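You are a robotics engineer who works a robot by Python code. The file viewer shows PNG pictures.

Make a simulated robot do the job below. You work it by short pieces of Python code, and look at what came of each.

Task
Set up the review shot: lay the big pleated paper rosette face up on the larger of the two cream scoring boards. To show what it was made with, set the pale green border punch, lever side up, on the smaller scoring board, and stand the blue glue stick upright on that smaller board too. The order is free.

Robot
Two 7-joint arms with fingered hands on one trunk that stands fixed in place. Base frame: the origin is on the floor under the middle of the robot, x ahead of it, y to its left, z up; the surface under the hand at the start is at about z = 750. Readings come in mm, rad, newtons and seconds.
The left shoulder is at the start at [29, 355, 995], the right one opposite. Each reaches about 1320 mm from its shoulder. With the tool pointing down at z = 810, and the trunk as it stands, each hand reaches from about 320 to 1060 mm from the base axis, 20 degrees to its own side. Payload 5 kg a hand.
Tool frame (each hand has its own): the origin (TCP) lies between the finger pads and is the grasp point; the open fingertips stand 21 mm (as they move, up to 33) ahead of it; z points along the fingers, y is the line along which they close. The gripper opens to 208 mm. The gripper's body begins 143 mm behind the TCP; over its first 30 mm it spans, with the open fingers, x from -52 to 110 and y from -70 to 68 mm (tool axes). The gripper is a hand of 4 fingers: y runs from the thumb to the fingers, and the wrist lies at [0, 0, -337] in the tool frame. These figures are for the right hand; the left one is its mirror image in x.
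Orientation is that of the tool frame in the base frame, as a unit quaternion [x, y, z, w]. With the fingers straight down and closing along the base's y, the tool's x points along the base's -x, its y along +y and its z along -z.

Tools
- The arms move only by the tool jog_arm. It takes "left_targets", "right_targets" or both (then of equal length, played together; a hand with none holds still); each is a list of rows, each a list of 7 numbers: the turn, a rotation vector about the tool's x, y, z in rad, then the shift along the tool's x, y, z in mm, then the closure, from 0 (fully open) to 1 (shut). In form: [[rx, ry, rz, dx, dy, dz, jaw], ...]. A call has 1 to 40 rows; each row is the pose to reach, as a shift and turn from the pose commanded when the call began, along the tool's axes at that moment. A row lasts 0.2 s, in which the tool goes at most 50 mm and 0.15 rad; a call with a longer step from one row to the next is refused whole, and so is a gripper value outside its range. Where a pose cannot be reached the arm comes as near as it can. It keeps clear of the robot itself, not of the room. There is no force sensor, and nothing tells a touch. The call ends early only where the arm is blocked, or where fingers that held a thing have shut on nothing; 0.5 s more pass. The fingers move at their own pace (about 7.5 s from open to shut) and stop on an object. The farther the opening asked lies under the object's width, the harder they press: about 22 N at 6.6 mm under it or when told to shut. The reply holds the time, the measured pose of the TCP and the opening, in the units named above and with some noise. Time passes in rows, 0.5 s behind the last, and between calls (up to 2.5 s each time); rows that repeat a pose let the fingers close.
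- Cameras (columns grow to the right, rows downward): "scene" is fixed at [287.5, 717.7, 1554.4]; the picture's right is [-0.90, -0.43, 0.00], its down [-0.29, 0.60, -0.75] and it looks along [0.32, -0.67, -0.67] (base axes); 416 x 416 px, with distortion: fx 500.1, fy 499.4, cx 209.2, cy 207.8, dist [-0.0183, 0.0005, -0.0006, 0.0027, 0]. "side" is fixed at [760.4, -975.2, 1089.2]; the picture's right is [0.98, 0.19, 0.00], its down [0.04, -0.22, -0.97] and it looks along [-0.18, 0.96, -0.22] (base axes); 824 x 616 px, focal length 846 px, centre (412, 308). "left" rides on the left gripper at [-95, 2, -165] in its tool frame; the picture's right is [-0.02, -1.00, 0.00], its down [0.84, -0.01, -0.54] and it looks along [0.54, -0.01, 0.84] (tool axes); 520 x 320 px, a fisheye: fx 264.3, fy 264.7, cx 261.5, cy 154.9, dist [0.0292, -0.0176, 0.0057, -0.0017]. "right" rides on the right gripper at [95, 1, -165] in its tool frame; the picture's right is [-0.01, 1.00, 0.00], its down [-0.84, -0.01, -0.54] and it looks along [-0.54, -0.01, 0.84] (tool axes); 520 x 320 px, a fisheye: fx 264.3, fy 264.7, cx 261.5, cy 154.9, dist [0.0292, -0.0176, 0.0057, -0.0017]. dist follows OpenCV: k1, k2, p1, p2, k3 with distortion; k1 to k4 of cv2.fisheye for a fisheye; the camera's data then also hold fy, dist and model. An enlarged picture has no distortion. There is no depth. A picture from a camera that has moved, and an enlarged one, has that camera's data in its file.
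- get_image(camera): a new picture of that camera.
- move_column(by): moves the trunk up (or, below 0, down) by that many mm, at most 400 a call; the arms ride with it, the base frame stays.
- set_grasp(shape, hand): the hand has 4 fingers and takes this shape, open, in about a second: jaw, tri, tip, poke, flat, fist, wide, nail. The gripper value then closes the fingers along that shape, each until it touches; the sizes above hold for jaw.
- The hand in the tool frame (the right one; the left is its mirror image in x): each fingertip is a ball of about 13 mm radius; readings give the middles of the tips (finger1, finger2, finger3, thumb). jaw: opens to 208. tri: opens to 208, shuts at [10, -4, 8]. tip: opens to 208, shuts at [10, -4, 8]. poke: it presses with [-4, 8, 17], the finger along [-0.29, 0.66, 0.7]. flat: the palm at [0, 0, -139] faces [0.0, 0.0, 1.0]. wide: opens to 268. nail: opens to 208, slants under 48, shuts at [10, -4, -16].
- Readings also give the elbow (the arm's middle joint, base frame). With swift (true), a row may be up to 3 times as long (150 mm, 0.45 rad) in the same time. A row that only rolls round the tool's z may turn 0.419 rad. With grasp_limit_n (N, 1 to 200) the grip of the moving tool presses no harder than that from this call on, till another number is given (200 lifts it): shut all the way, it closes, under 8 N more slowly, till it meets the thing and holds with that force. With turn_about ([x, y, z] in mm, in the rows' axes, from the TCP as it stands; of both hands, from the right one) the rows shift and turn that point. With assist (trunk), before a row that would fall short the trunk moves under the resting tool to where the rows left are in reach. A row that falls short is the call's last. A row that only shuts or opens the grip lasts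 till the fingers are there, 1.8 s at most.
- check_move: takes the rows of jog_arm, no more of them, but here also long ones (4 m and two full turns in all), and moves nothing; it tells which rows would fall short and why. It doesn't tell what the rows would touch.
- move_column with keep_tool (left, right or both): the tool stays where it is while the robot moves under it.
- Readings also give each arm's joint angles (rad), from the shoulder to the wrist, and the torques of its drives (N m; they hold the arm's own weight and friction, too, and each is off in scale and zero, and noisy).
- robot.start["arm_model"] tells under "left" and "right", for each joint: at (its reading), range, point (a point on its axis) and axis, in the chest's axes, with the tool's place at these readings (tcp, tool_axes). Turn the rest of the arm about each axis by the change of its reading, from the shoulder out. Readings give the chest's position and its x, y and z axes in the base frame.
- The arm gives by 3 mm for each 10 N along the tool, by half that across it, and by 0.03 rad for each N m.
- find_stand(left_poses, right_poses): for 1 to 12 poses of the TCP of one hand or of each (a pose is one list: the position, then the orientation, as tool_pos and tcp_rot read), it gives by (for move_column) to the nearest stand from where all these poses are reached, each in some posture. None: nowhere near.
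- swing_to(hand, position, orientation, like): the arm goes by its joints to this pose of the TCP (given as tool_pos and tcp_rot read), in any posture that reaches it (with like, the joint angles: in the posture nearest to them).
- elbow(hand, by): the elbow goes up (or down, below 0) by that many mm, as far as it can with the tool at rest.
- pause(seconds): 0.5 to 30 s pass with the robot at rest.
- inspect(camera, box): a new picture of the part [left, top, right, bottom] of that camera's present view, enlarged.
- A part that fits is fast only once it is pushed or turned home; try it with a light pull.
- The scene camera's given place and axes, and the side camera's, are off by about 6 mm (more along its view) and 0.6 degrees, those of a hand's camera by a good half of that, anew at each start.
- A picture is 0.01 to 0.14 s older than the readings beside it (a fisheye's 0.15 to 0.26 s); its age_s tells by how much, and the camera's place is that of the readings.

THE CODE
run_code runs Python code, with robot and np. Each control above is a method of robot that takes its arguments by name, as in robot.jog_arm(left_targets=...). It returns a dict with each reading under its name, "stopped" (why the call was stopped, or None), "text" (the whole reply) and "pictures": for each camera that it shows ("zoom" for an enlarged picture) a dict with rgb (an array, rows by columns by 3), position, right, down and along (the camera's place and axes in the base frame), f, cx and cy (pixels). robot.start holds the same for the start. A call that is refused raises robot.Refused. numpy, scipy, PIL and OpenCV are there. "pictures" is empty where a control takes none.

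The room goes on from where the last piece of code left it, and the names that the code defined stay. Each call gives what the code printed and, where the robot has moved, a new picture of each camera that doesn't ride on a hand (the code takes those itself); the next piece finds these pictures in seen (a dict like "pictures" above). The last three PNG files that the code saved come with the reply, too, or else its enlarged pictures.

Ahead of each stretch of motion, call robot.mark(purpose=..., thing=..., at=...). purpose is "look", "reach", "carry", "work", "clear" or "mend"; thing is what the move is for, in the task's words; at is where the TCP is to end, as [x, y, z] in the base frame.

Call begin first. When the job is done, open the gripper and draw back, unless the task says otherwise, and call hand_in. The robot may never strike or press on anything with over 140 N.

Request:
begin()

```text
The code runs in /workdir/runs/start0.
clock: 0.0
left_tool_pos: [808.2, 449.8, 965.6]
left_tcp_rot: [-0.013, 1.0, 0.001, 0.0]
left_grip_width: 207.7
left_shape: jaw
left_fingertips: [[-29.1, 117.3, 7.8], [28.8, 117.0, 8.4], [28.9, -116.9, 7.6], [-29.3, -116.7, 8.0]]
left_joint angles: [1.843, 0.688, -1.318, 1.232, -1.525, 2.011, -0.965]
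left_joint torques: [53.01, -14.52, 25.54, -9.72, -0.64, -0.91, 0.96]
left_elbow: [432.2, 649.8, 1103.4]
right_tool_pos: [733.4, -211.3, 1068.0]
right_tcp_rot: [-0.013, 1.0, 0.0, 0.0]
right_grip_width: 207.6
right_shape: jaw
right_fingertips: [[29.0, 116.6, 9.6], [-28.9, 116.4, 9.3], [-29.4, -116.6, 9.1], [28.4, -117.5, 8.1]]
right_joint angles: [2.025, 0.431, -1.384, 1.29, 1.862, -2.011, -0.637]
right_joint torques: [54.21, -5.32, 10.98, -4.3, 0.22, -0.63, -0.27]
right_elbow: [461.0, -536.5, 1193.7]
trunk travel left (down, up): [-374.0, 247.0]
chest position: [10.8, -0.5, 994.7]
chest axes: [[0.9993, 0.0, -0.0366], [0.0, 1.0, 0.0], [0.0366, 0.0, 0.9993]]
at 0 s; pictures: scene, side
```

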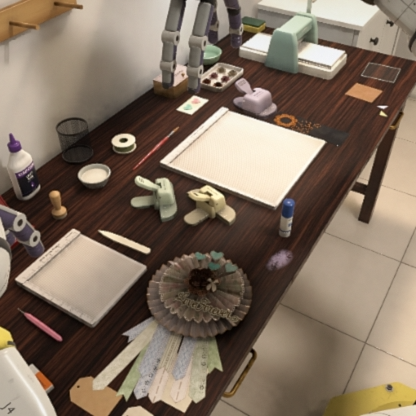

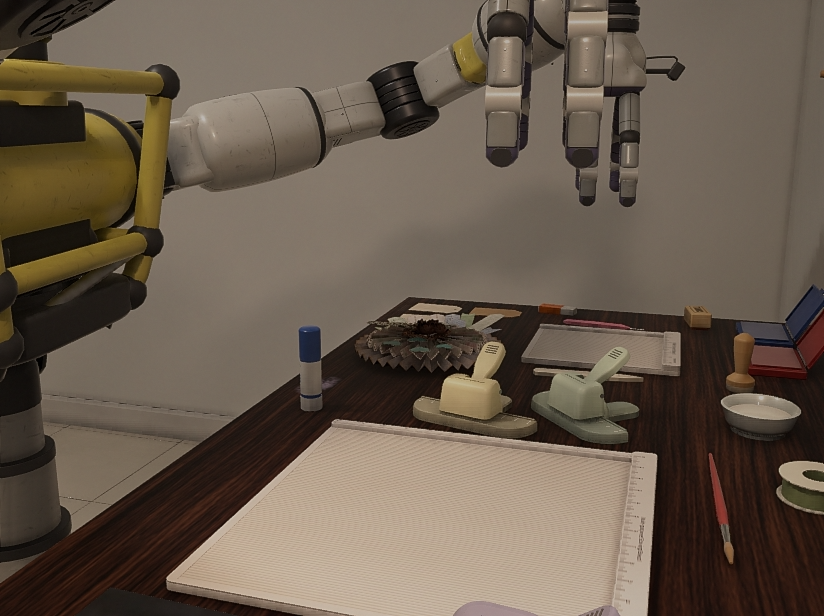

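```python
from PIL import Image
import cv2, json
print(robot.start.keys())
print(robot.start['pictures'].keys())
for k,p in robot.start['pictures'].items():
    print(k,{a:(b if a!='rgb' else b.shape) for a,b in p.items()})
print(robot.start['arm_model'])
def save(p,name,scale=1):
    im=Image.fromarray(np.asarray(p['rgb']).astype(np.uint8))
    if scale!=1: im=im.resize((int(im.width*scale),int(im.height*scale)),Image.LANCZOS)
    im.save(name)
Z={}
def insp(cam,box,name):
    r=robot.inspect(camera=cam,box=box)
    p=r['pictures']['zoom']; Z[name]=p
    save(p,name+'.png')
    print(name,{a:(b if a!='rgb' else b.shape) for a,b in p.items()})
    return p
insp('scene',[100,235,280,415],'sc_ros')
insp('scene',[115,150,245,250],'sc_punch')
insp('side',[500,320,660,460],'si_punch')
```

```text
dict_keys(['stopped', 'text', 'clock', 'left_tool_pos', 'left_tcp_rot', 'left_grip_width', 'left_shape', 'left_fingertips', 'left_joint angles', 'left_joint torques', 'left_elbow', 'right_tool_pos', 'right_tcp_rot', 'right_grip_width', 'right_shape', 'right_fingertips', 'right_joint angles', 'right_joint torques', 'right_elbow', 'trunk travel left (down, up)', 'chest position', 'chest axes', 'pictures', 'arm_model'])
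dict_keys(['scene', 'right', 'left', 'side'])
scene {'position': array([ 287.5,  717.7, 1554.4]), 'right': array([-0.903 , -0.4296,  0.    ]), 'down': array([-0.2861,  0.6015, -0.7459]), 'along': array([ 0.3204, -0.6736, -0.6661]), 'f': 500.1, 'cx': 209.2, 'cy': 207.8, 'fy': 499.4, 'dist': array([-0.0183,  0.0005, -0.0006,  0.0027,  0.    ]), 'model': 'radial', 'age_s': 0.041, 'rgb': (416, 416, 3)}
right {'position': array([ 639.5, -210.9, 1234. ]), 'right': array([-1.280e-02,  9.999e-01, -3.000e-04]), 'down': array([0.8428, 0.011 , 0.5382]), 'along': array([ 0.5381,  0.0067, -0.8428]), 'f': 264.3, 'cx': 261.5, 'cy': 154.9, 'fy': 264.7, 'dist': array([ 0.0292, -0.0176,  0.0057, -0.0017]), 'model': 'fisheye', 'age_s': 0.199, 'rgb': (320, 520, 3)}
left {'position': array([ 904.9,  454.3, 1131.3]), 'right': array([ 0.0414, -0.9991, -0.    ]), 'down': array([-0.8421, -0.0349,  0.5382]), 'along': array([-0.5377, -0.0222, -0.8428]), 'f': 264.3, 'cx': 261.5, 'cy': 154.9, 'fy': 264.7, 'dist': array([ 0.0292, -0.0176,  0.0057, -0.0017]), 'model': 'fisheye', 'age_s': 0.249, 'rgb': (320, 520, 3)}
side {'position': array([ 760.4, -975.2, 1089.2]), 'right': array([0.9826, 0.1858, 0.    ]), 'down': array([ 0.0416, -0.2203, -0.9745]), 'along': array([-0.181 ,  0.9576, -0.2242]), 'f': 846.2, 'cx': 412.0, 'cy': 308.0, 'age_s': 0.029, 'rgb': (616, 824, 3)}
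{'left': {'at': [1.84289, 0.68749, -1.31703, 1.23238, -1.52489, 2.00992, -0.96534], 'range': [[-1.15192, 2.96706], [-0.40143, 2.56563], [-2.56563, 2.56563], [0.03491, 2.51327], [-2.86234, 2.86234], [-2.00713, 2.00713], [-3.00197, 3.00197]], 'point': [[20.0, 268.6, 0.0], [20.0, 355.3, 0.0], [133.8, 452.3, 31.7], [418.9, 650.9, 120.9], [550.1, 607.9, 191.3], [787.4, 449.6, 336.1], [789.4, 449.6, 281.2]], 'axis': [[0.0, -1.0, 0.0], [-0.2687, 0.0, 0.9632], [-0.7444, -0.6346, -0.2076], [0.4135, -0.194, -0.8896], [-0.7417, 0.495, -0.4527], [0.5466, 0.8372, 0.0199], [-0.0366, 0.0002, 0.9993]], 'slides': [False, False, False, False, False, False, False], 'tcp': [799.7, 449.5, -0.8], 'tool_axes': [[-0.999, -0.0268, -0.0365], [-0.0268, 0.9996, -0.0011], [0.0366, -0.0002, -0.9993]]}, 'right': {'at': [2.02493, 0.43179, -1.38405, 1.29015, 1.86296, -2.0101, -0.63705], 'range': [[-1.15192, 2.96706], [-0.40143, 2.56563], [-2.56563, 2.56563], [0.03491, 2.51327], [-2.86234, 2.86234], [-2.00713, 2.00713], [-3.00197, 3.00197]], 'point': [[20.0, -268.6, 0.0], [20.0, -355.3, 0.0], [144.8, -419.3, 60.9], [446.7, -535.4, 215.9], [548.6, -447.9, 293.4], [709.4, -210.7, 435.4], [711.5, -210.7, 380.4]], 'axis': [[0.0, -1.0, 0.0], [0.4386, 0.0, -0.8987], [0.8162, -0.4185, 0.3983], [-0.5008, -0.1686, 0.849], [0.5029, 0.7416, 0.444], [0.8188, -0.5732, 0.0299], [0.0366, 0.0001, -0.9993]], 'slides': [False, False, False, False, False, False, False], 'tcp': [721.8, -210.7, 98.5], 'tool_axes': [[-0.999, -0.0265, -0.0366], [-0.0265, 0.9996, -0.0009], [0.0366, 0.0001, -0.9993]]}}
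sc_ros {'position': array([ 287.5,  717.7, 1554.4]), 'right': array([-0.903 , -0.4296,  0.    ]), 'down': array([-0.2861,  0.6015, -0.7459]), 'along': array([ 0.3204, -0.6736, -0.6661]), 'f': 1146.1, 'cx': 253.0, 'cy': -62.5, 'age_s': 0.041, 'rgb': (416, 416, 3)}
sc_punch {'position': array([ 287.5,  717.7, 1554.4]), 'right': array([-0.903 , -0.4296,  0.    ]), 'down': array([-0.2861,  0.6015, -0.7459]), 'along': array([ 0.3204, -0.6736, -0.6661]), 'f': 1597.9, 'cx': 301.5, 'cy': 232.9, 'age_s': 0.041, 'rgb': (416, 416, 3)}
si_punch {'position': array([ 760.4, -975.2, 1089.2]), 'right': array([0.9826, 0.1858, 0.    ]), 'down': array([ 0.0416, -0.2203, -0.9745]), 'along': array([-0.181 ,  0.9576, -0.2242]), 'f': 3723.4, 'cx': -327.2, 'cy': -52.8, 'age_s': 0.029, 'rgb': (616, 824, 3)}
at 0 s; pictures: sc_ros.png, sc_punch.png, si_punch.png
```

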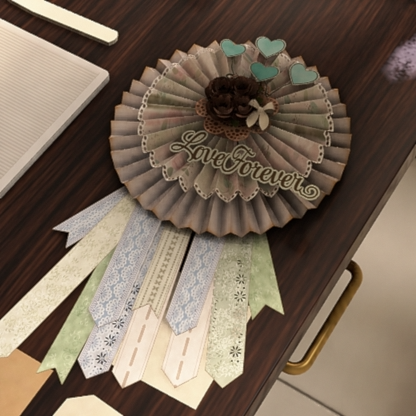

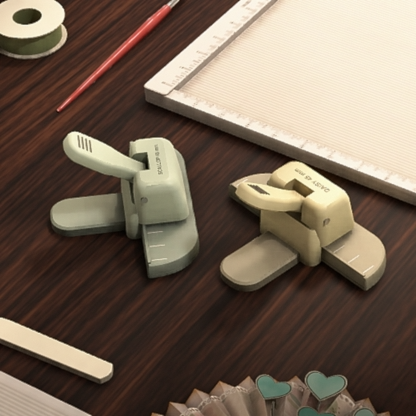

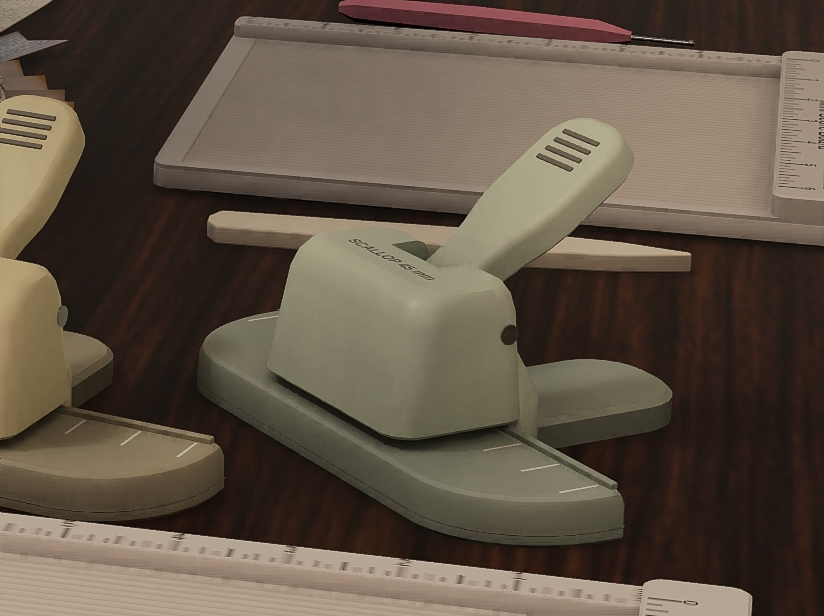

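```python
S0=robot.start['pictures']
save(S0['left'],'l0.png',2); save(S0['right'],'r0.png',2)
insp('side',[345,285,525,395],'si_ros')
```

```text
si_ros {'position': array([ 760.4, -975.2, 1089.2]), 'right': array([0.9826, 0.1858, 0.    ]), 'down': array([ 0.0416, -0.2203, -0.9745]), 'along': array([-0.181 ,  0.9576, -0.2242]), 'f': 3873.8, 'cx': 306.7, 'cy': 161.5, 'age_s': 0.029, 'rgb': (616, 824, 3)}
at 0 s; pictures: l0.png, r0.png, si_ros.png
```

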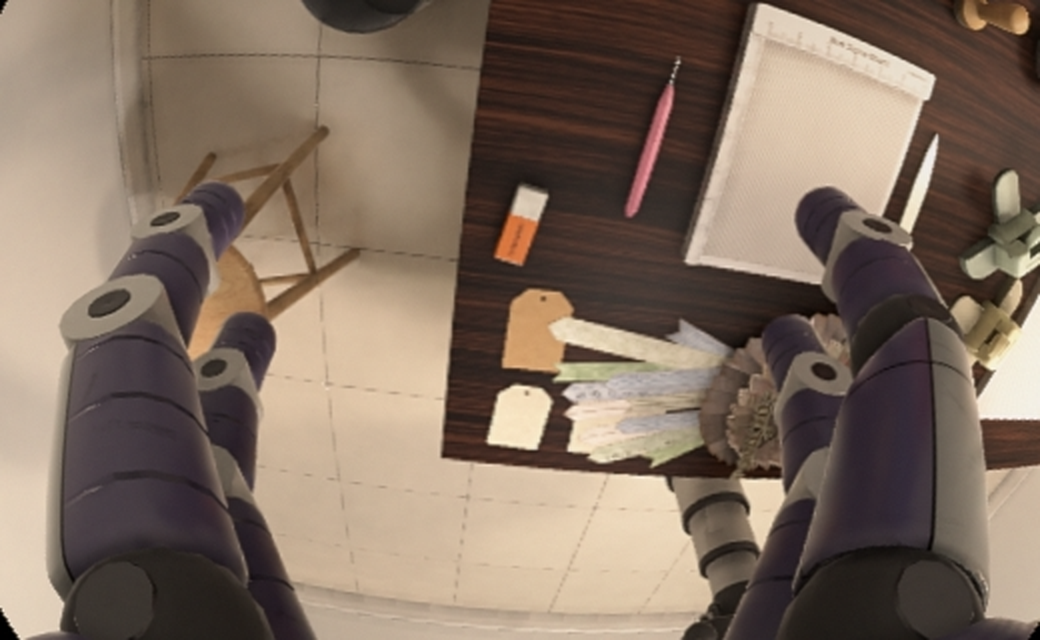

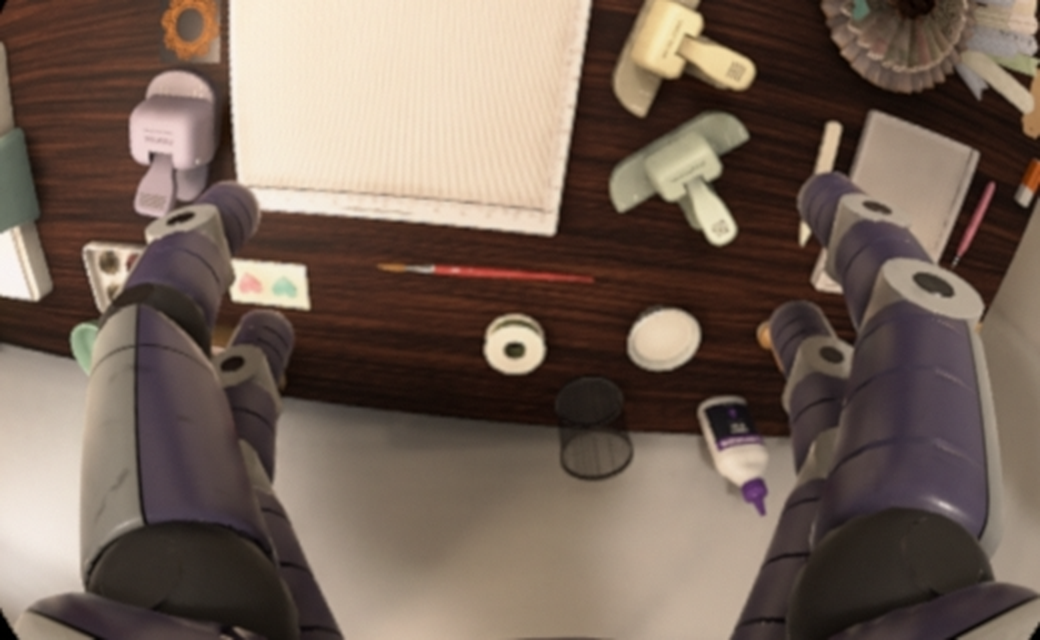

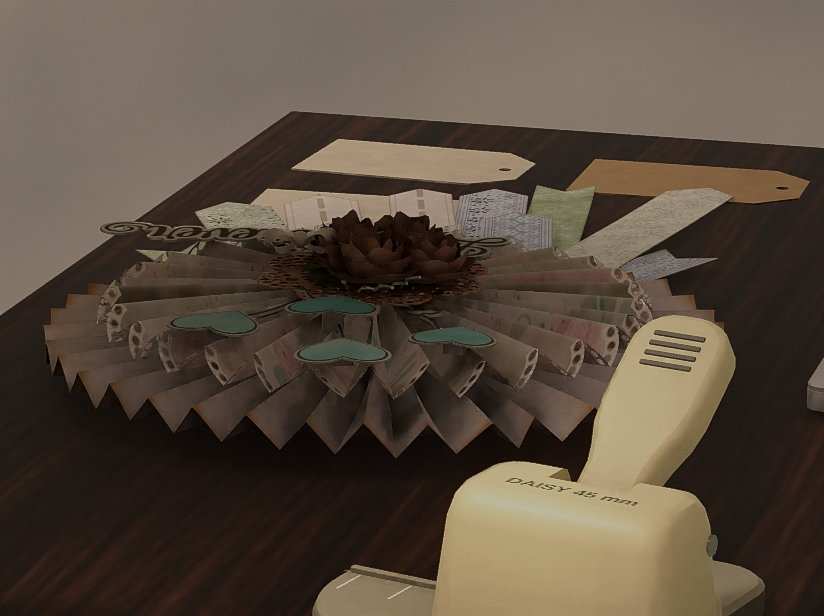

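```python
from scipy.spatial.transform import Rotation as Rot
def axes(p):
    return np.array([p['right'],p['down'],p['along']],float)
def Kmat(p):
    return np.array([[p['f'],0,p['cx']],[0,p.get('fy',p['f']),p['cy']],[0,0,1.]])
def ray(p,u,v):
    pt=np.array([[[u,v]]],float); K=Kmat(p)
    m=p.get('model')
    if m=='fisheye': n=cv2.fisheye.undistortPoints(pt,K,np.array(p['dist'],float).reshape(4,1))[0,0]
    elif m=='radial': n=cv2.undistortPoints(pt,K,np.array(p['dist'],float))[0,0]
    else: n=[(u-K[0,2])/K[0,0],(v-K[1,2])/K[1,1]]
    d=axes(p).T@np.array([n[0],n[1],1.]); return np.array(p['position'],float),d/np.linalg.norm(d)
def onz(p,u,v,z):
    o,d=ray(p,u,v); return o+d*(z-o[2])/d[2]
def proj(p,P):
    P=np.asarray(P,float).reshape(-1,3); c=(P-np.array(p['position']))@axes(p).T; K=Kmat(p); m=p.get('model')
    if m=='fisheye':
        r=np.hypot(c[:,0],c[:,1]); th=np.arctan2(r,c[:,2]); k=p['dist']
        td=th*(1+k[0]*th**2+k[1]*th**4+k[2]*th**6+k[3]*th**8); s=td/np.maximum(r,1e-9)
        x=c[:,0]*s; y=c[:,1]*s
    else:
        x=c[:,0]/c[:,2]; y=c[:,1]/c[:,2]
        if m=='radial':
            k1,k2,p1,p2,k3=p['dist']; r2=x*x+y*y; f=1+k1*r2+k2*r2**2+k3*r2**3
            x,y=x*f+2*p1*x*y+p2*(r2+2*x*x), y*f+p1*(r2+2*y*y)+2*p2*x*y
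    return np.stack([K[0,0]*x+K[0,2],K[1,1]*y+K[1,2]],1)
def tri(obs):
    A=np.zeros((3,3));b=np.zeros(3);R=[]
    for p,u,v in obs:
        o,d=ray(p,u,v); M=np.eye(3)-np.outer(d,d); A+=M; b+=M@o; R.append((o,M))
    X=np.linalg.solve(A,b); return X,[round(float(np.linalg.norm(M@(X-o))),1) for o,M in R]
def ortho(p,z,xr,yr,s=1.0,grid=50,name=None):
    # picture: up = +x, left = +y
    xs=np.arange(xr[1],xr[0],-1/s); ys=np.arange(yr[1],yr[0],-1/s)
    X,Y=np.meshgrid(xs,ys,indexing='ij'); P=np.stack([X,Y,np.full_like(X,z)],-1).reshape(-1,3)
    uv=proj(p,P).reshape(len(xs),len(ys),2).astype(np.float32)
    im=cv2.remap(np.asarray(p['rgb']).astype(np.uint8),uv[...,0],uv[...,1],cv2.INTER_CUBIC)
    im=np.ascontiguousarray(im)
    if grid:
        ov=im.copy()
        for x in range(int(np.ceil(xr[0]/grid)*grid),int(xr[1]),grid):
            r=int(round((xr[1]-x)*s)); cv2.line(ov,(0,r),(im.shape[1],r),(0,255,255),1); cv2.putText(im,str(x),(2,r-2),0,0.4,(0,255,0),1);cv2.putText(ov,str(x),(2,r-2),0,0.4,(0,255,0),1)
        for y in range(int(np.ceil(yr[0]/grid)*grid),int(yr[1]),grid):
            c=int(round((yr[1]-y)*s)); cv2.line(ov,(c,0),(c,im.shape[0]),(0,255,255),1); cv2.putText(im,str(y),(c+2,12),0,0.4,(0,255,0),1);cv2.putText(ov,str(y),(c+2,12),0,0.4,(0,255,0),1)
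        im=cv2.addWeighted(im,0.7,ov,0.3,0)
    if name: Image.fromarray(im).save(name)
    return im
ortho(S0['scene'],750,(330,1050),(-550,620),1.0,name='o_scene.png')
ortho(S0['left'],750,(330,1050),(-550,620),1.0,name='o_left.png')
ortho(S0['right'],750,(330,1050),(-550,620),1.0,name='o_right.png');
```

```text
at 0 s; pictures: o_scene.png, o_left.png, o_right.png
```

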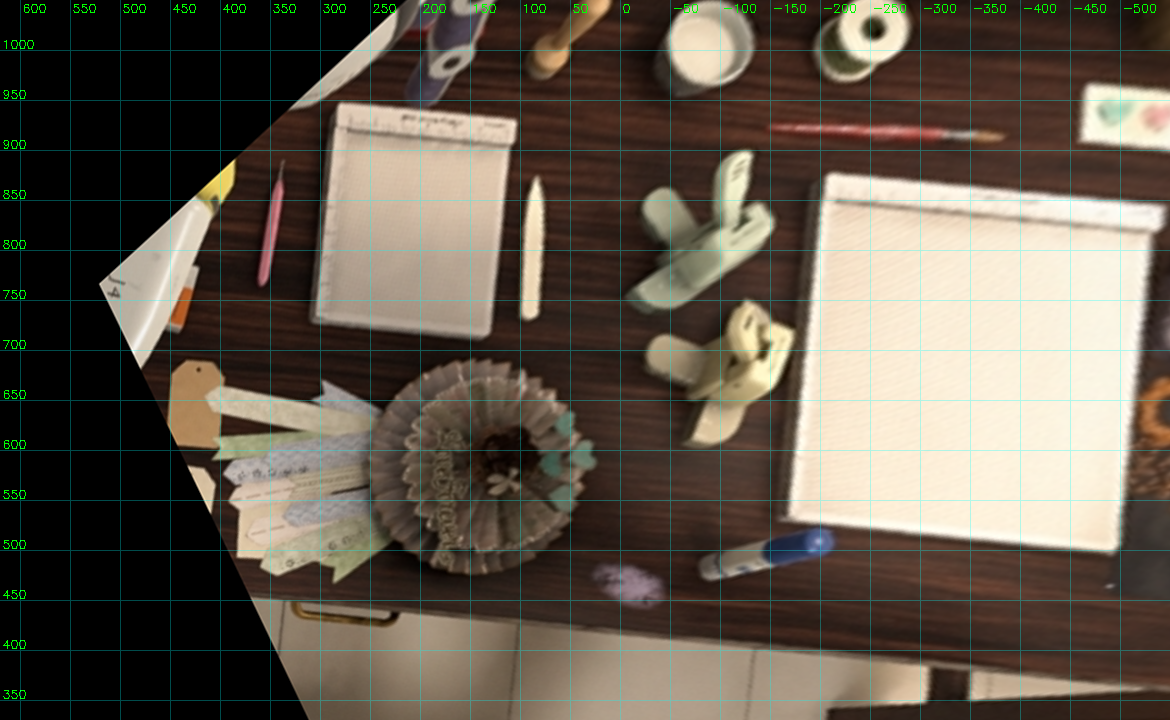

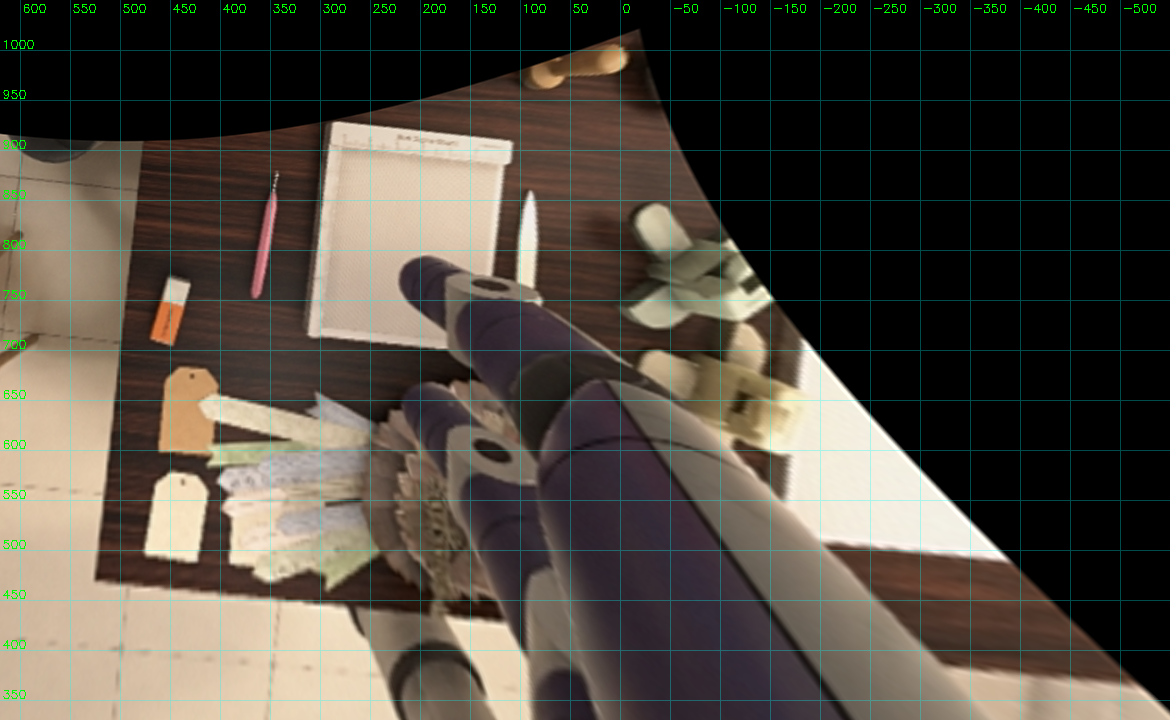

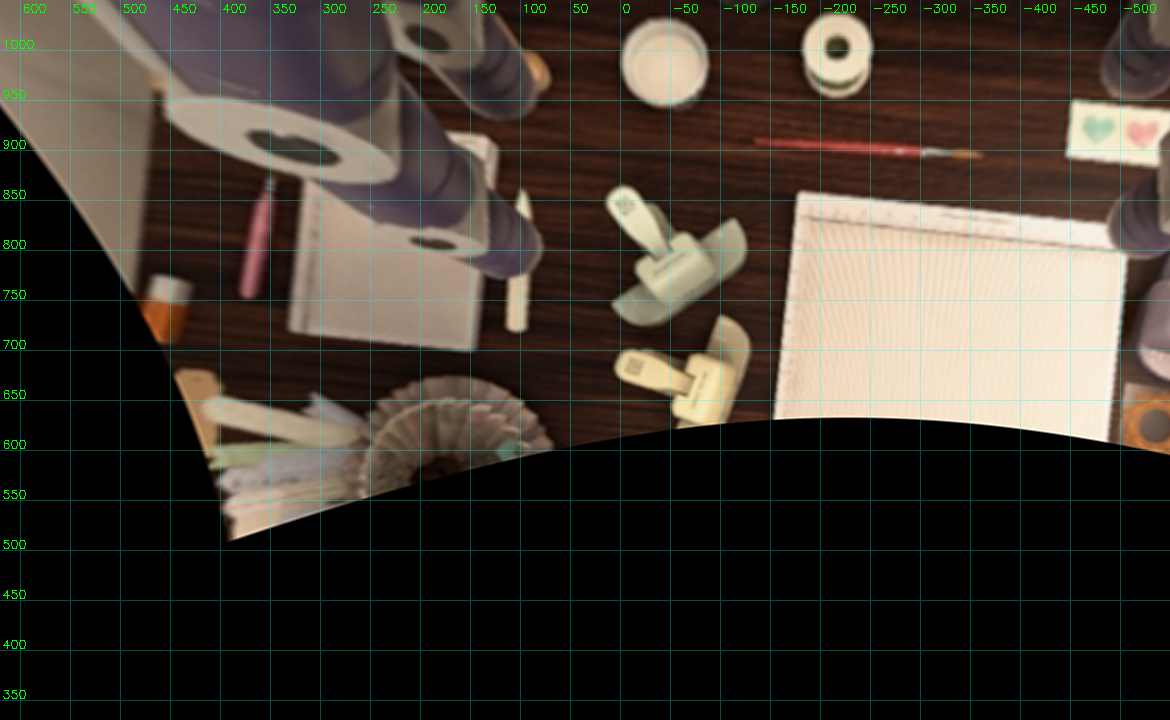

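```python
insp('side',[510,295,710,400],'si_small')
insp('side',[260,315,380,435],'si_glue')
insp('scene',[5,215,165,345],'sc_small'); save(Z['sc_small'],'sc_small.png',2)
```

```text
si_small {'position': array([ 760.4, -975.2, 1089.2]), 'right': array([0.9826, 0.1858, 0.    ]), 'down': array([ 0.0416, -0.2203, -0.9745]), 'along': array([-0.181 ,  0.9576, -0.2242]), 'f': 3486.4, 'cx': -403.8, 'cy': 145.3, 'age_s': 0.029, 'rgb': (616, 824, 3)}
si_glue {'position': array([ 760.4, -975.2, 1089.2]), 'right': array([0.9826, 0.1858, 0.    ]), 'down': array([ 0.0416, -0.2203, -0.9745]), 'along': array([-0.181 ,  0.9576, -0.2242]), 'f': 4343.9, 'cx': 884.3, 'cy': -35.9, 'age_s': 0.029, 'rgb': (616, 824, 3)}
sc_small {'position': array([ 287.5,  717.7, 1554.4]), 'right': array([-0.903 , -0.4296,  0.    ]), 'down': array([-0.2861,  0.6015, -0.7459]), 'along': array([ 0.3204, -0.6736, -0.6661]), 'f': 1286.2, 'cx': 529.7, 'cy': 20.6, 'age_s': 0.041, 'rgb': (416, 416, 3)}
at 0 s; pictures: si_small.png, si_glue.png, sc_small.png
```

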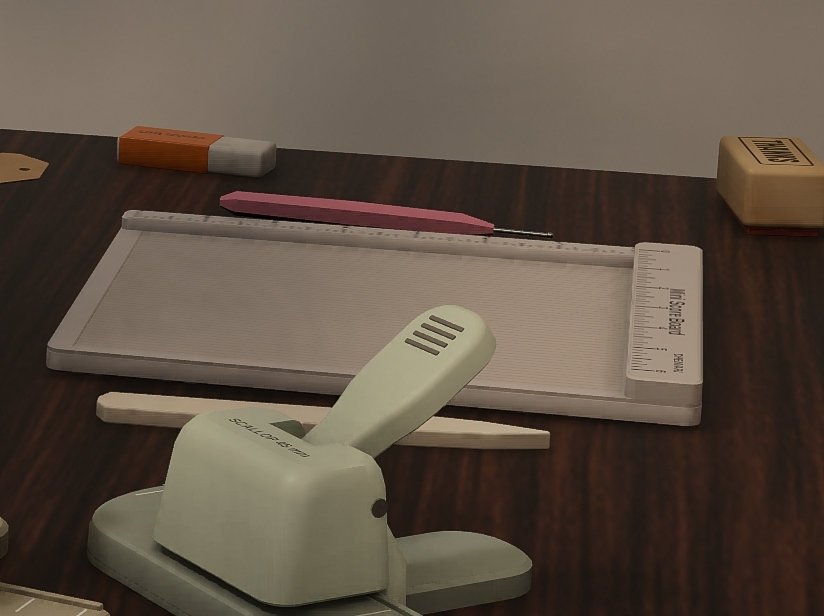

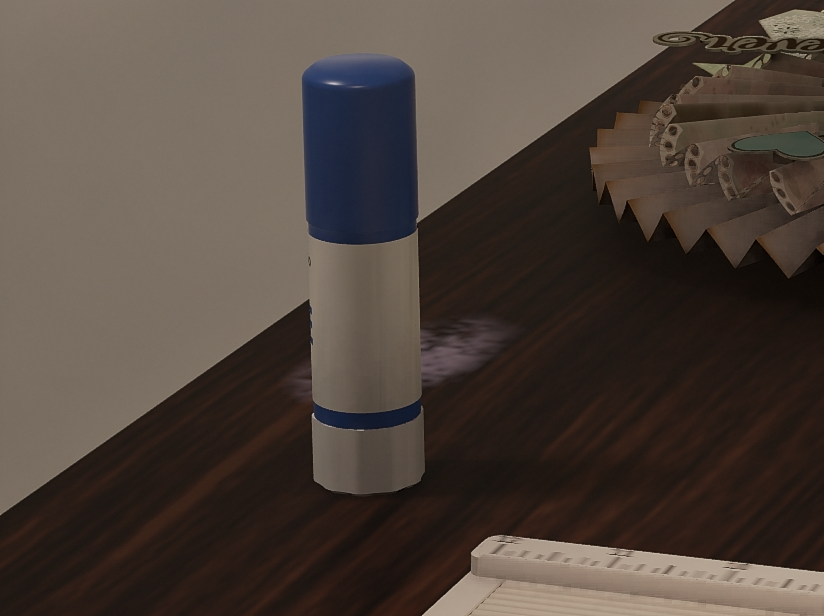

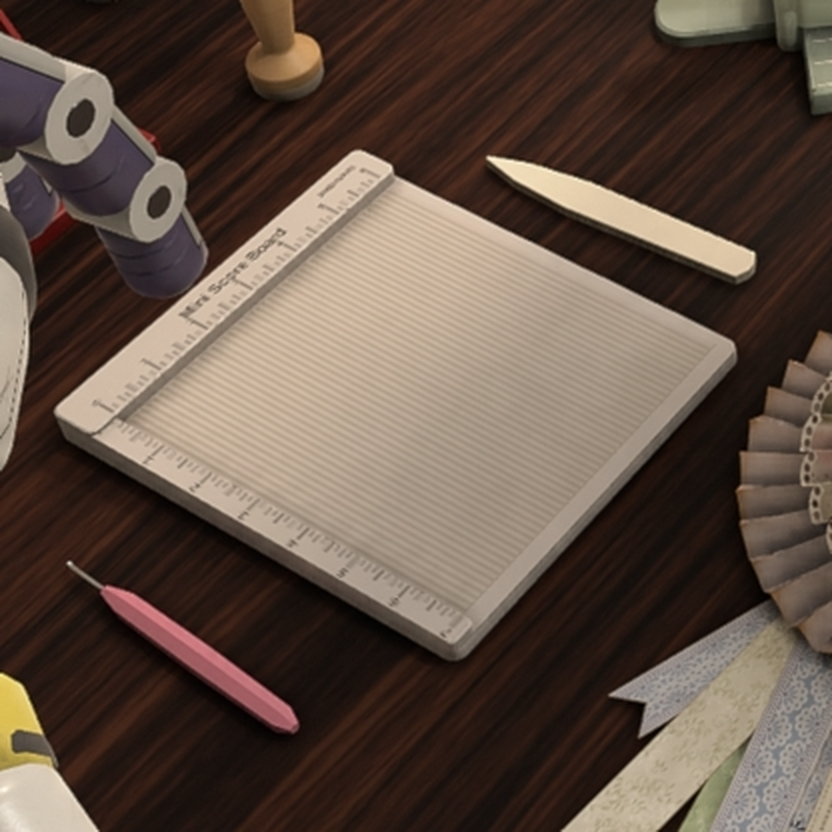

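```python
insp('scene',[150,70,335,245],'sc_big'); save(Z['sc_big'],'sc_big.png',2)
insp('scene',[252,183,322,253],'sc_glue'); save(Z['sc_glue'],'sc_glue.png',2)
insp('scene',[140,237,260,357],'sc_ros2'); save(Z['sc_ros2'],'sc_ros2.png',2)
```

```text
sc_big {'position': array([ 287.5,  717.7, 1554.4]), 'right': array([-0.903 , -0.4296,  0.    ]), 'down': array([-0.2861,  0.6015, -0.7459]), 'along': array([ 0.3204, -0.6736, -0.6661]), 'f': 1123.8, 'cx': 133.4, 'cy': 321.3, 'age_s': 0.041, 'rgb': (416, 416, 3)}
sc_glue {'position': array([ 287.5,  717.7, 1554.4]), 'right': array([-0.903 , -0.4296,  0.    ]), 'down': array([-0.2861,  0.6015, -0.7459]), 'along': array([ 0.3204, -0.6736, -0.6661]), 'f': 2966.8, 'cx': -253.2, 'cy': 147.3, 'age_s': 0.041, 'rgb': (416, 416, 3)}
sc_ros2 {'position': array([ 287.5,  717.7, 1554.4]), 'right': array([-0.903 , -0.4296,  0.    ]), 'down': array([-0.2861,  0.6015, -0.7459]), 'along': array([ 0.3204, -0.6736, -0.6661]), 'f': 1724.6, 'cx': 240.3, 'cy': -101.0, 'age_s': 0.041, 'rgb': (416, 416, 3)}
at 0 s; pictures: sc_big.png, sc_glue.png, sc_ros2.png
```

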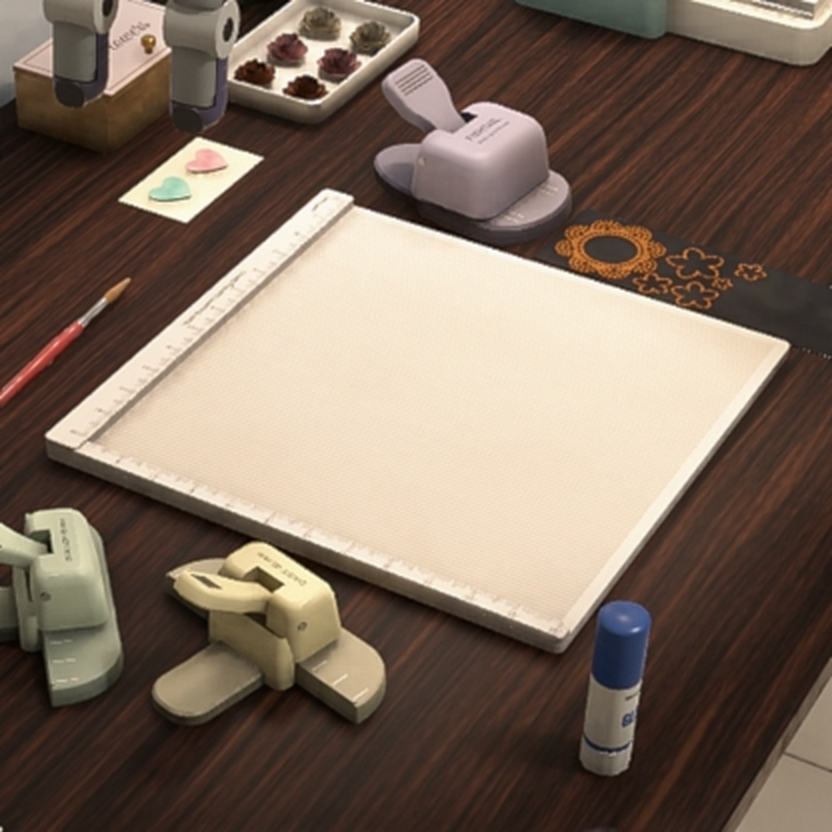

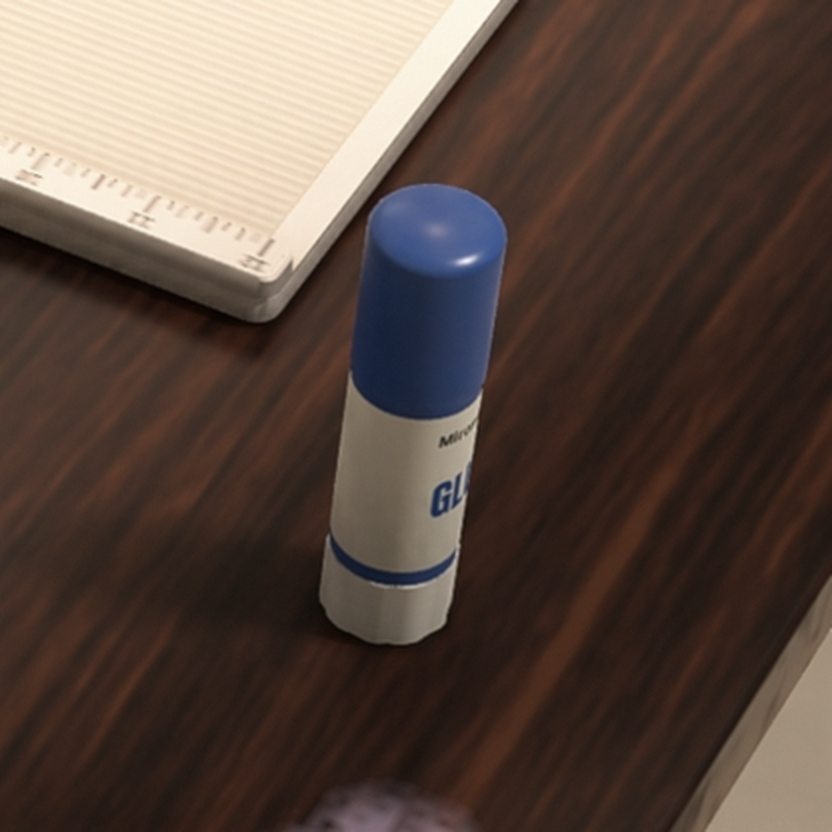

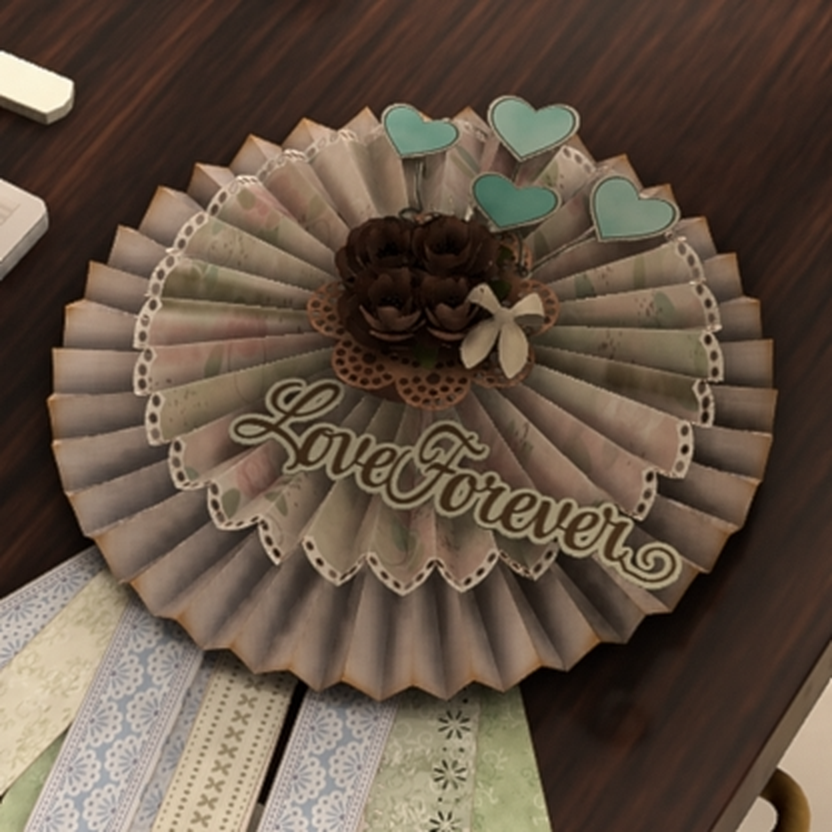

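```python
insp('left',[300,0,520,150],'l_small'); save(Z['l_small'],'l_small.png',2)
insp('left',[230,130,420,245],'l_ros'); save(Z['l_ros'],'l_ros.png',2)
insp('right',[260,20,440,130],'r_punch'); save(Z['r_punch'],'r_punch.png',2)
```

```text
l_small {'position': array([ 904.9,  454.3, 1131.3]), 'right': array([ 0.0414, -0.9991, -0.    ]), 'down': array([-0.8421, -0.0349,  0.5382]), 'along': array([-0.5377, -0.0222, -0.8428]), 'f': 244.7, 'cx': -4.8, 'cy': 524.4, 'age_s': 0.249, 'rgb': (520, 520, 3)}
l_ros {'position': array([ 904.9,  454.3, 1131.3]), 'right': array([ 0.0414, -0.9991, -0.    ]), 'down': array([-0.8421, -0.0349,  0.5382]), 'along': array([-0.5377, -0.0222, -0.8428]), 'f': 625.9, 'cx': 77.5, 'cy': 167.4, 'age_s': 0.249, 'rgb': (520, 520, 3)}
r_punch {'position': array([ 639.5, -210.9, 1234. ]), 'right': array([-1.280e-02,  9.999e-01, -3.000e-04]), 'down': array([0.8428, 0.011 , 0.5382]), 'along': array([ 0.5381,  0.0067, -0.8428]), 'f': 585.8, 'cx': 3.5, 'cy': 482.1, 'age_s': 0.199, 'rgb': (520, 520, 3)}
at 0 s; pictures: l_small.png, l_ros.png, r_punch.png
```

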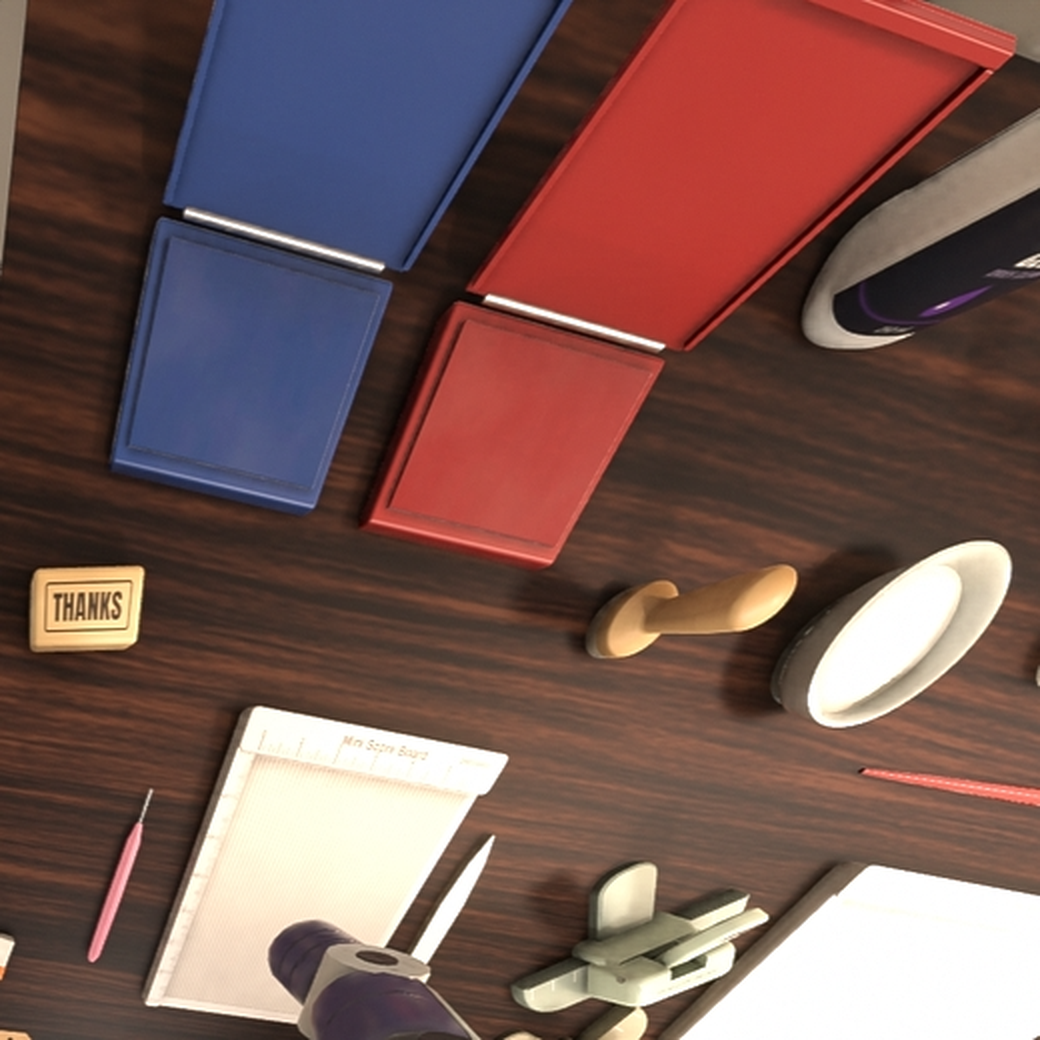

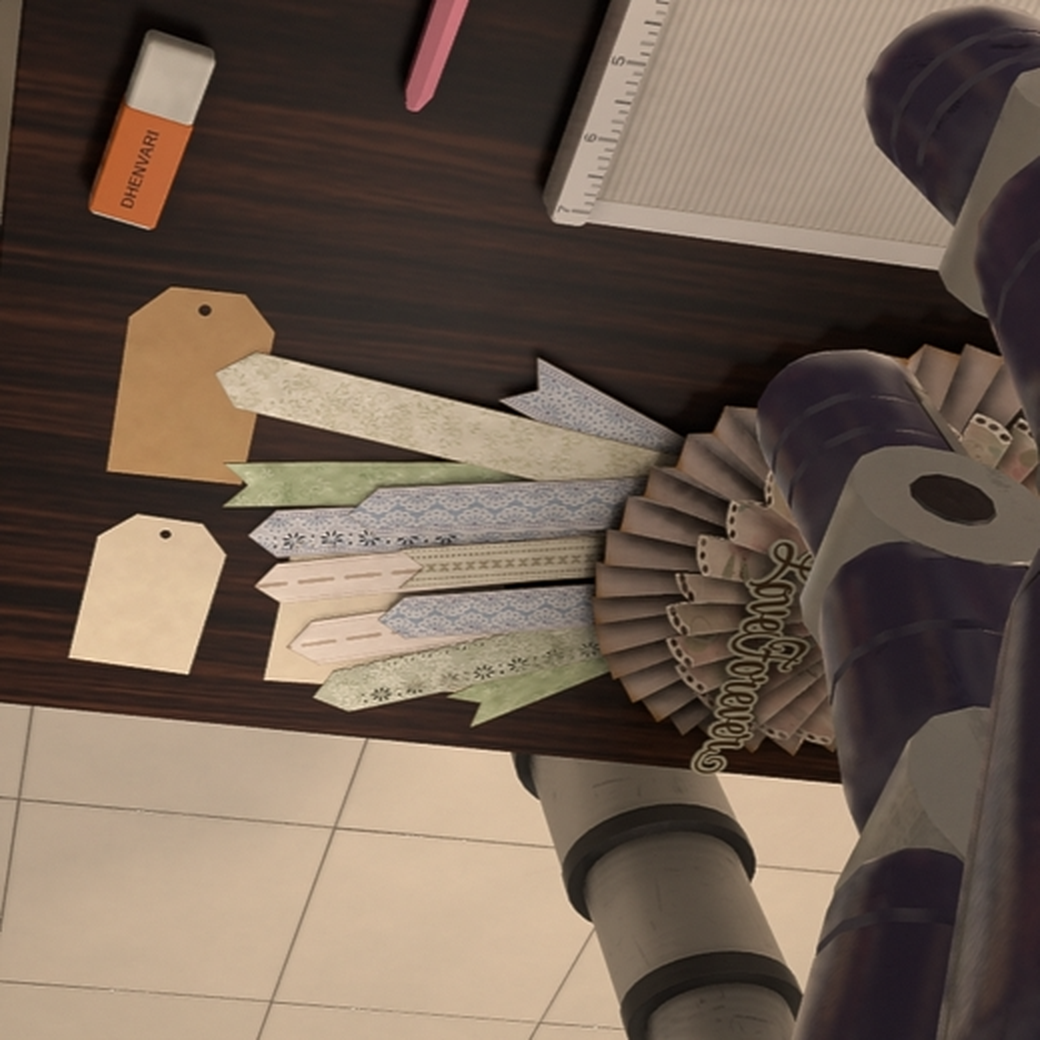

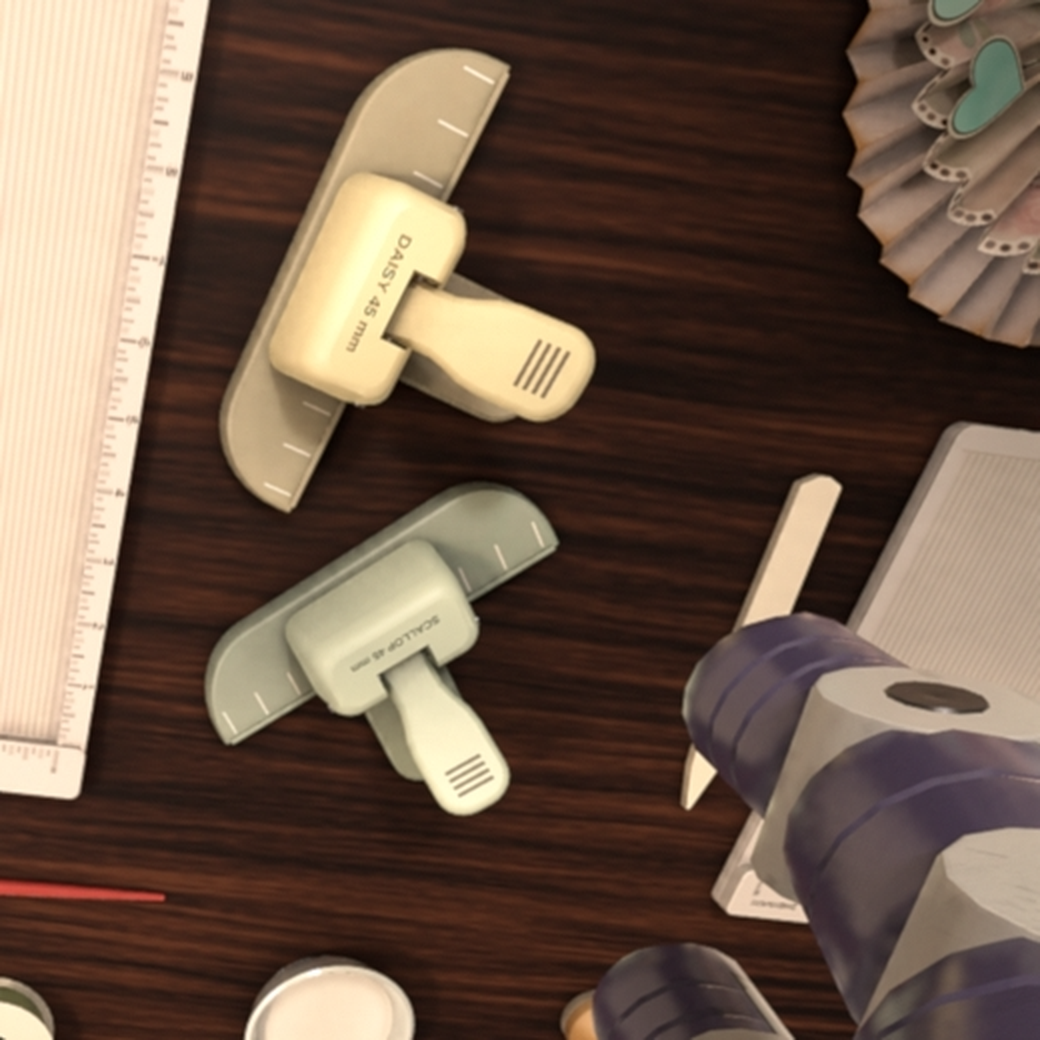

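```python
def tips(r,hand):
    R=Rot.from_quat(r[hand+'_tcp_rot']); return np.array(r[hand+'_tool_pos'])+R.apply(np.array(r[hand+'_fingertips']))
def draw(p,name,pts=(),circles=(),lines=(),scale=1):
    im=Image.fromarray(np.asarray(p['rgb']).astype(np.uint8))
    if scale!=1: im=im.resize((int(im.width*scale),int(im.height*scale)),Image.LANCZOS)
    im=np.ascontiguousarray(np.array(im))
    for P in pts:
        u=proj(p,P)[0]*scale; cv2.drawMarker(im,(int(u[0]),int(u[1])),(0,255,0),cv2.MARKER_CROSS,9,1)
    for P,r in circles:
        u=proj(p,P)[0]*scale; d=(np.array(P)-p['position'])@p['along']
        cv2.circle(im,(int(u[0]),int(u[1])),int(round(r*p['f']/d*scale)),(0,255,0),1)
    for L in lines:
        u=(proj(p,L)*scale).astype(np.int32); cv2.polylines(im,[u],False,(0,255,255),1)
    Image.fromarray(im).save(name)
import io,contextlib
def insp(cam,box,name,scale=None):
    r=robot.inspect(camera=cam,box=box)
    p=r['pictures']['zoom']; p['cam']=cam; Z[name]=p
    save(p,name+'.png',scale or (1 if cam=='side' else 2)); return p
T=np.vstack([tips(robot.start,'left'),tips(robot.start,'right')]); print(T)
p=insp('side',[470,90,660,230],'si_tips'); draw(p,'si_tips.png',circles=[(t,13) for t in T])
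p=insp('scene',[150,10,260,120],'sc_tips'); draw(p,'sc_tips.png',circles=[(t,13) for t in T],scale=2)
p=insp('scene',[120,165,190,235],'sc_green')
```

```text
[[ 834.24068148  567.83219353  958.03533219]
 [ 776.36803143  566.02835118  957.43322835]
 [ 782.34845236  332.20366438  957.76550366]
 [ 840.52357459  333.91733905  957.36741734]
 [ 701.3787126   -95.49327674 1058.4       ]
 [ 759.26434483  -94.18806352 1058.7       ]
 [ 765.82115223 -327.09632502 1058.9       ]
 [ 708.06408137 -329.49856694 1059.9       ]]
at 0 s; pictures: si_tips.png, sc_tips.png, sc_green.png
```

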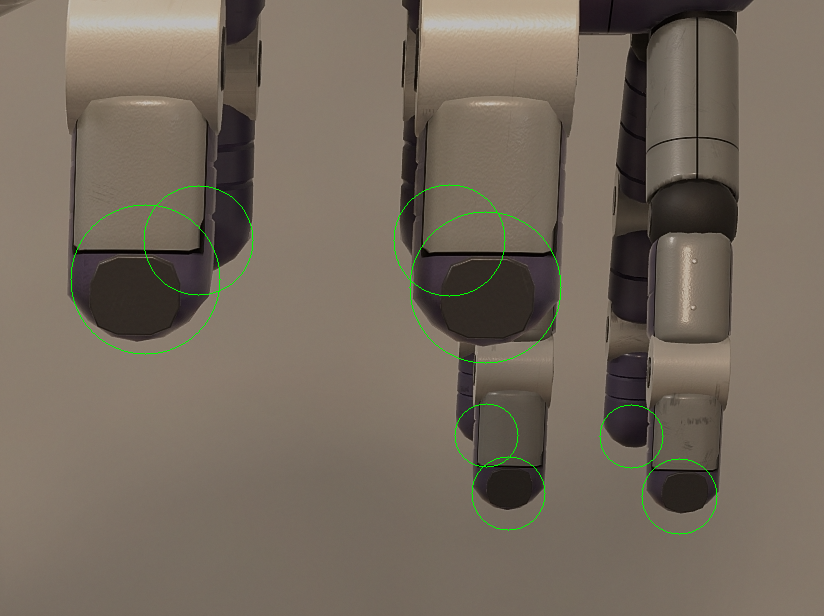

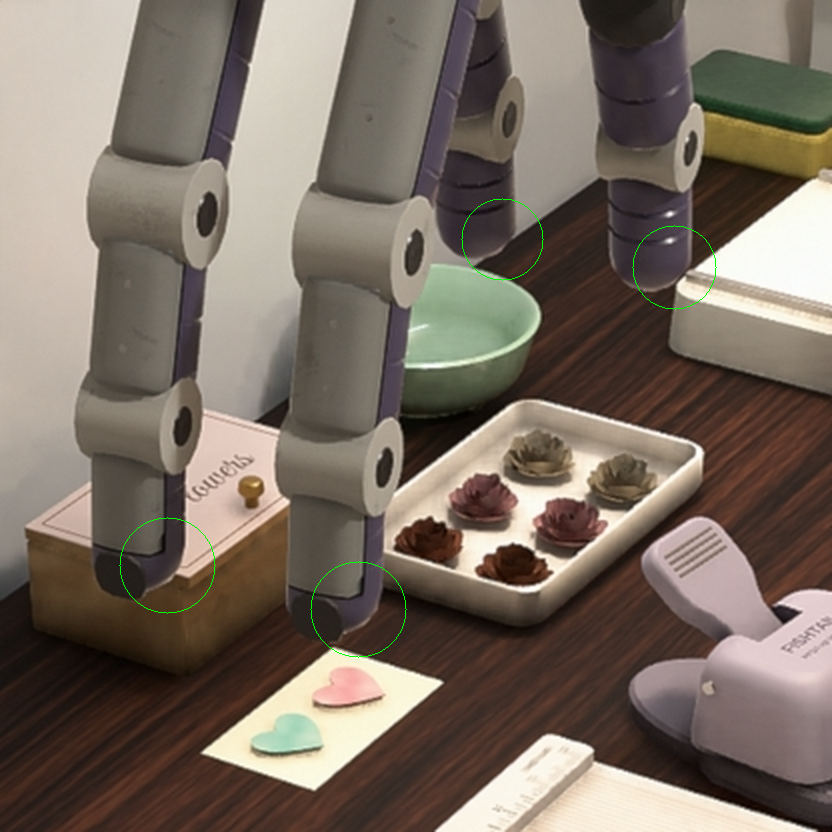

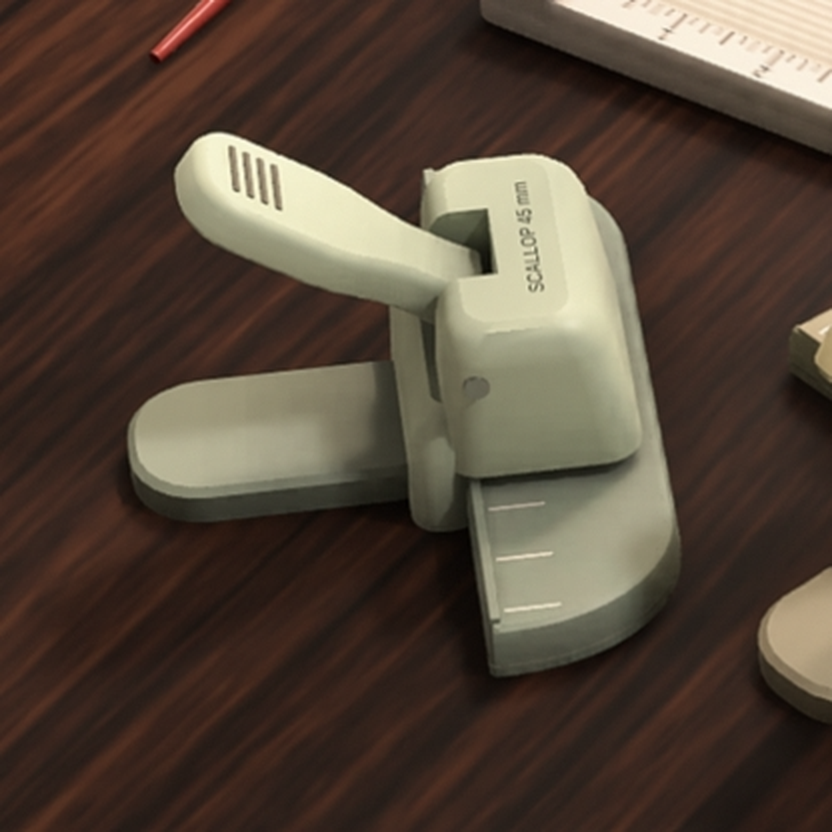

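```python
p=insp('left',[80,70,450,210],'l_tips'); draw(p,'l_tips.png',circles=[(t,13) for t in T[:4]],pts=T[:4],scale=2)
p=insp('right',[80,70,450,210],'r_tips'); draw(p,'r_tips.png',circles=[(t,13) for t in T[4:]],pts=T[4:],scale=2)
p=insp('right',[380,0,520,130],'r_small')
```

```text
at 0 s; pictures: l_tips.png, r_tips.png, r_small.png
```

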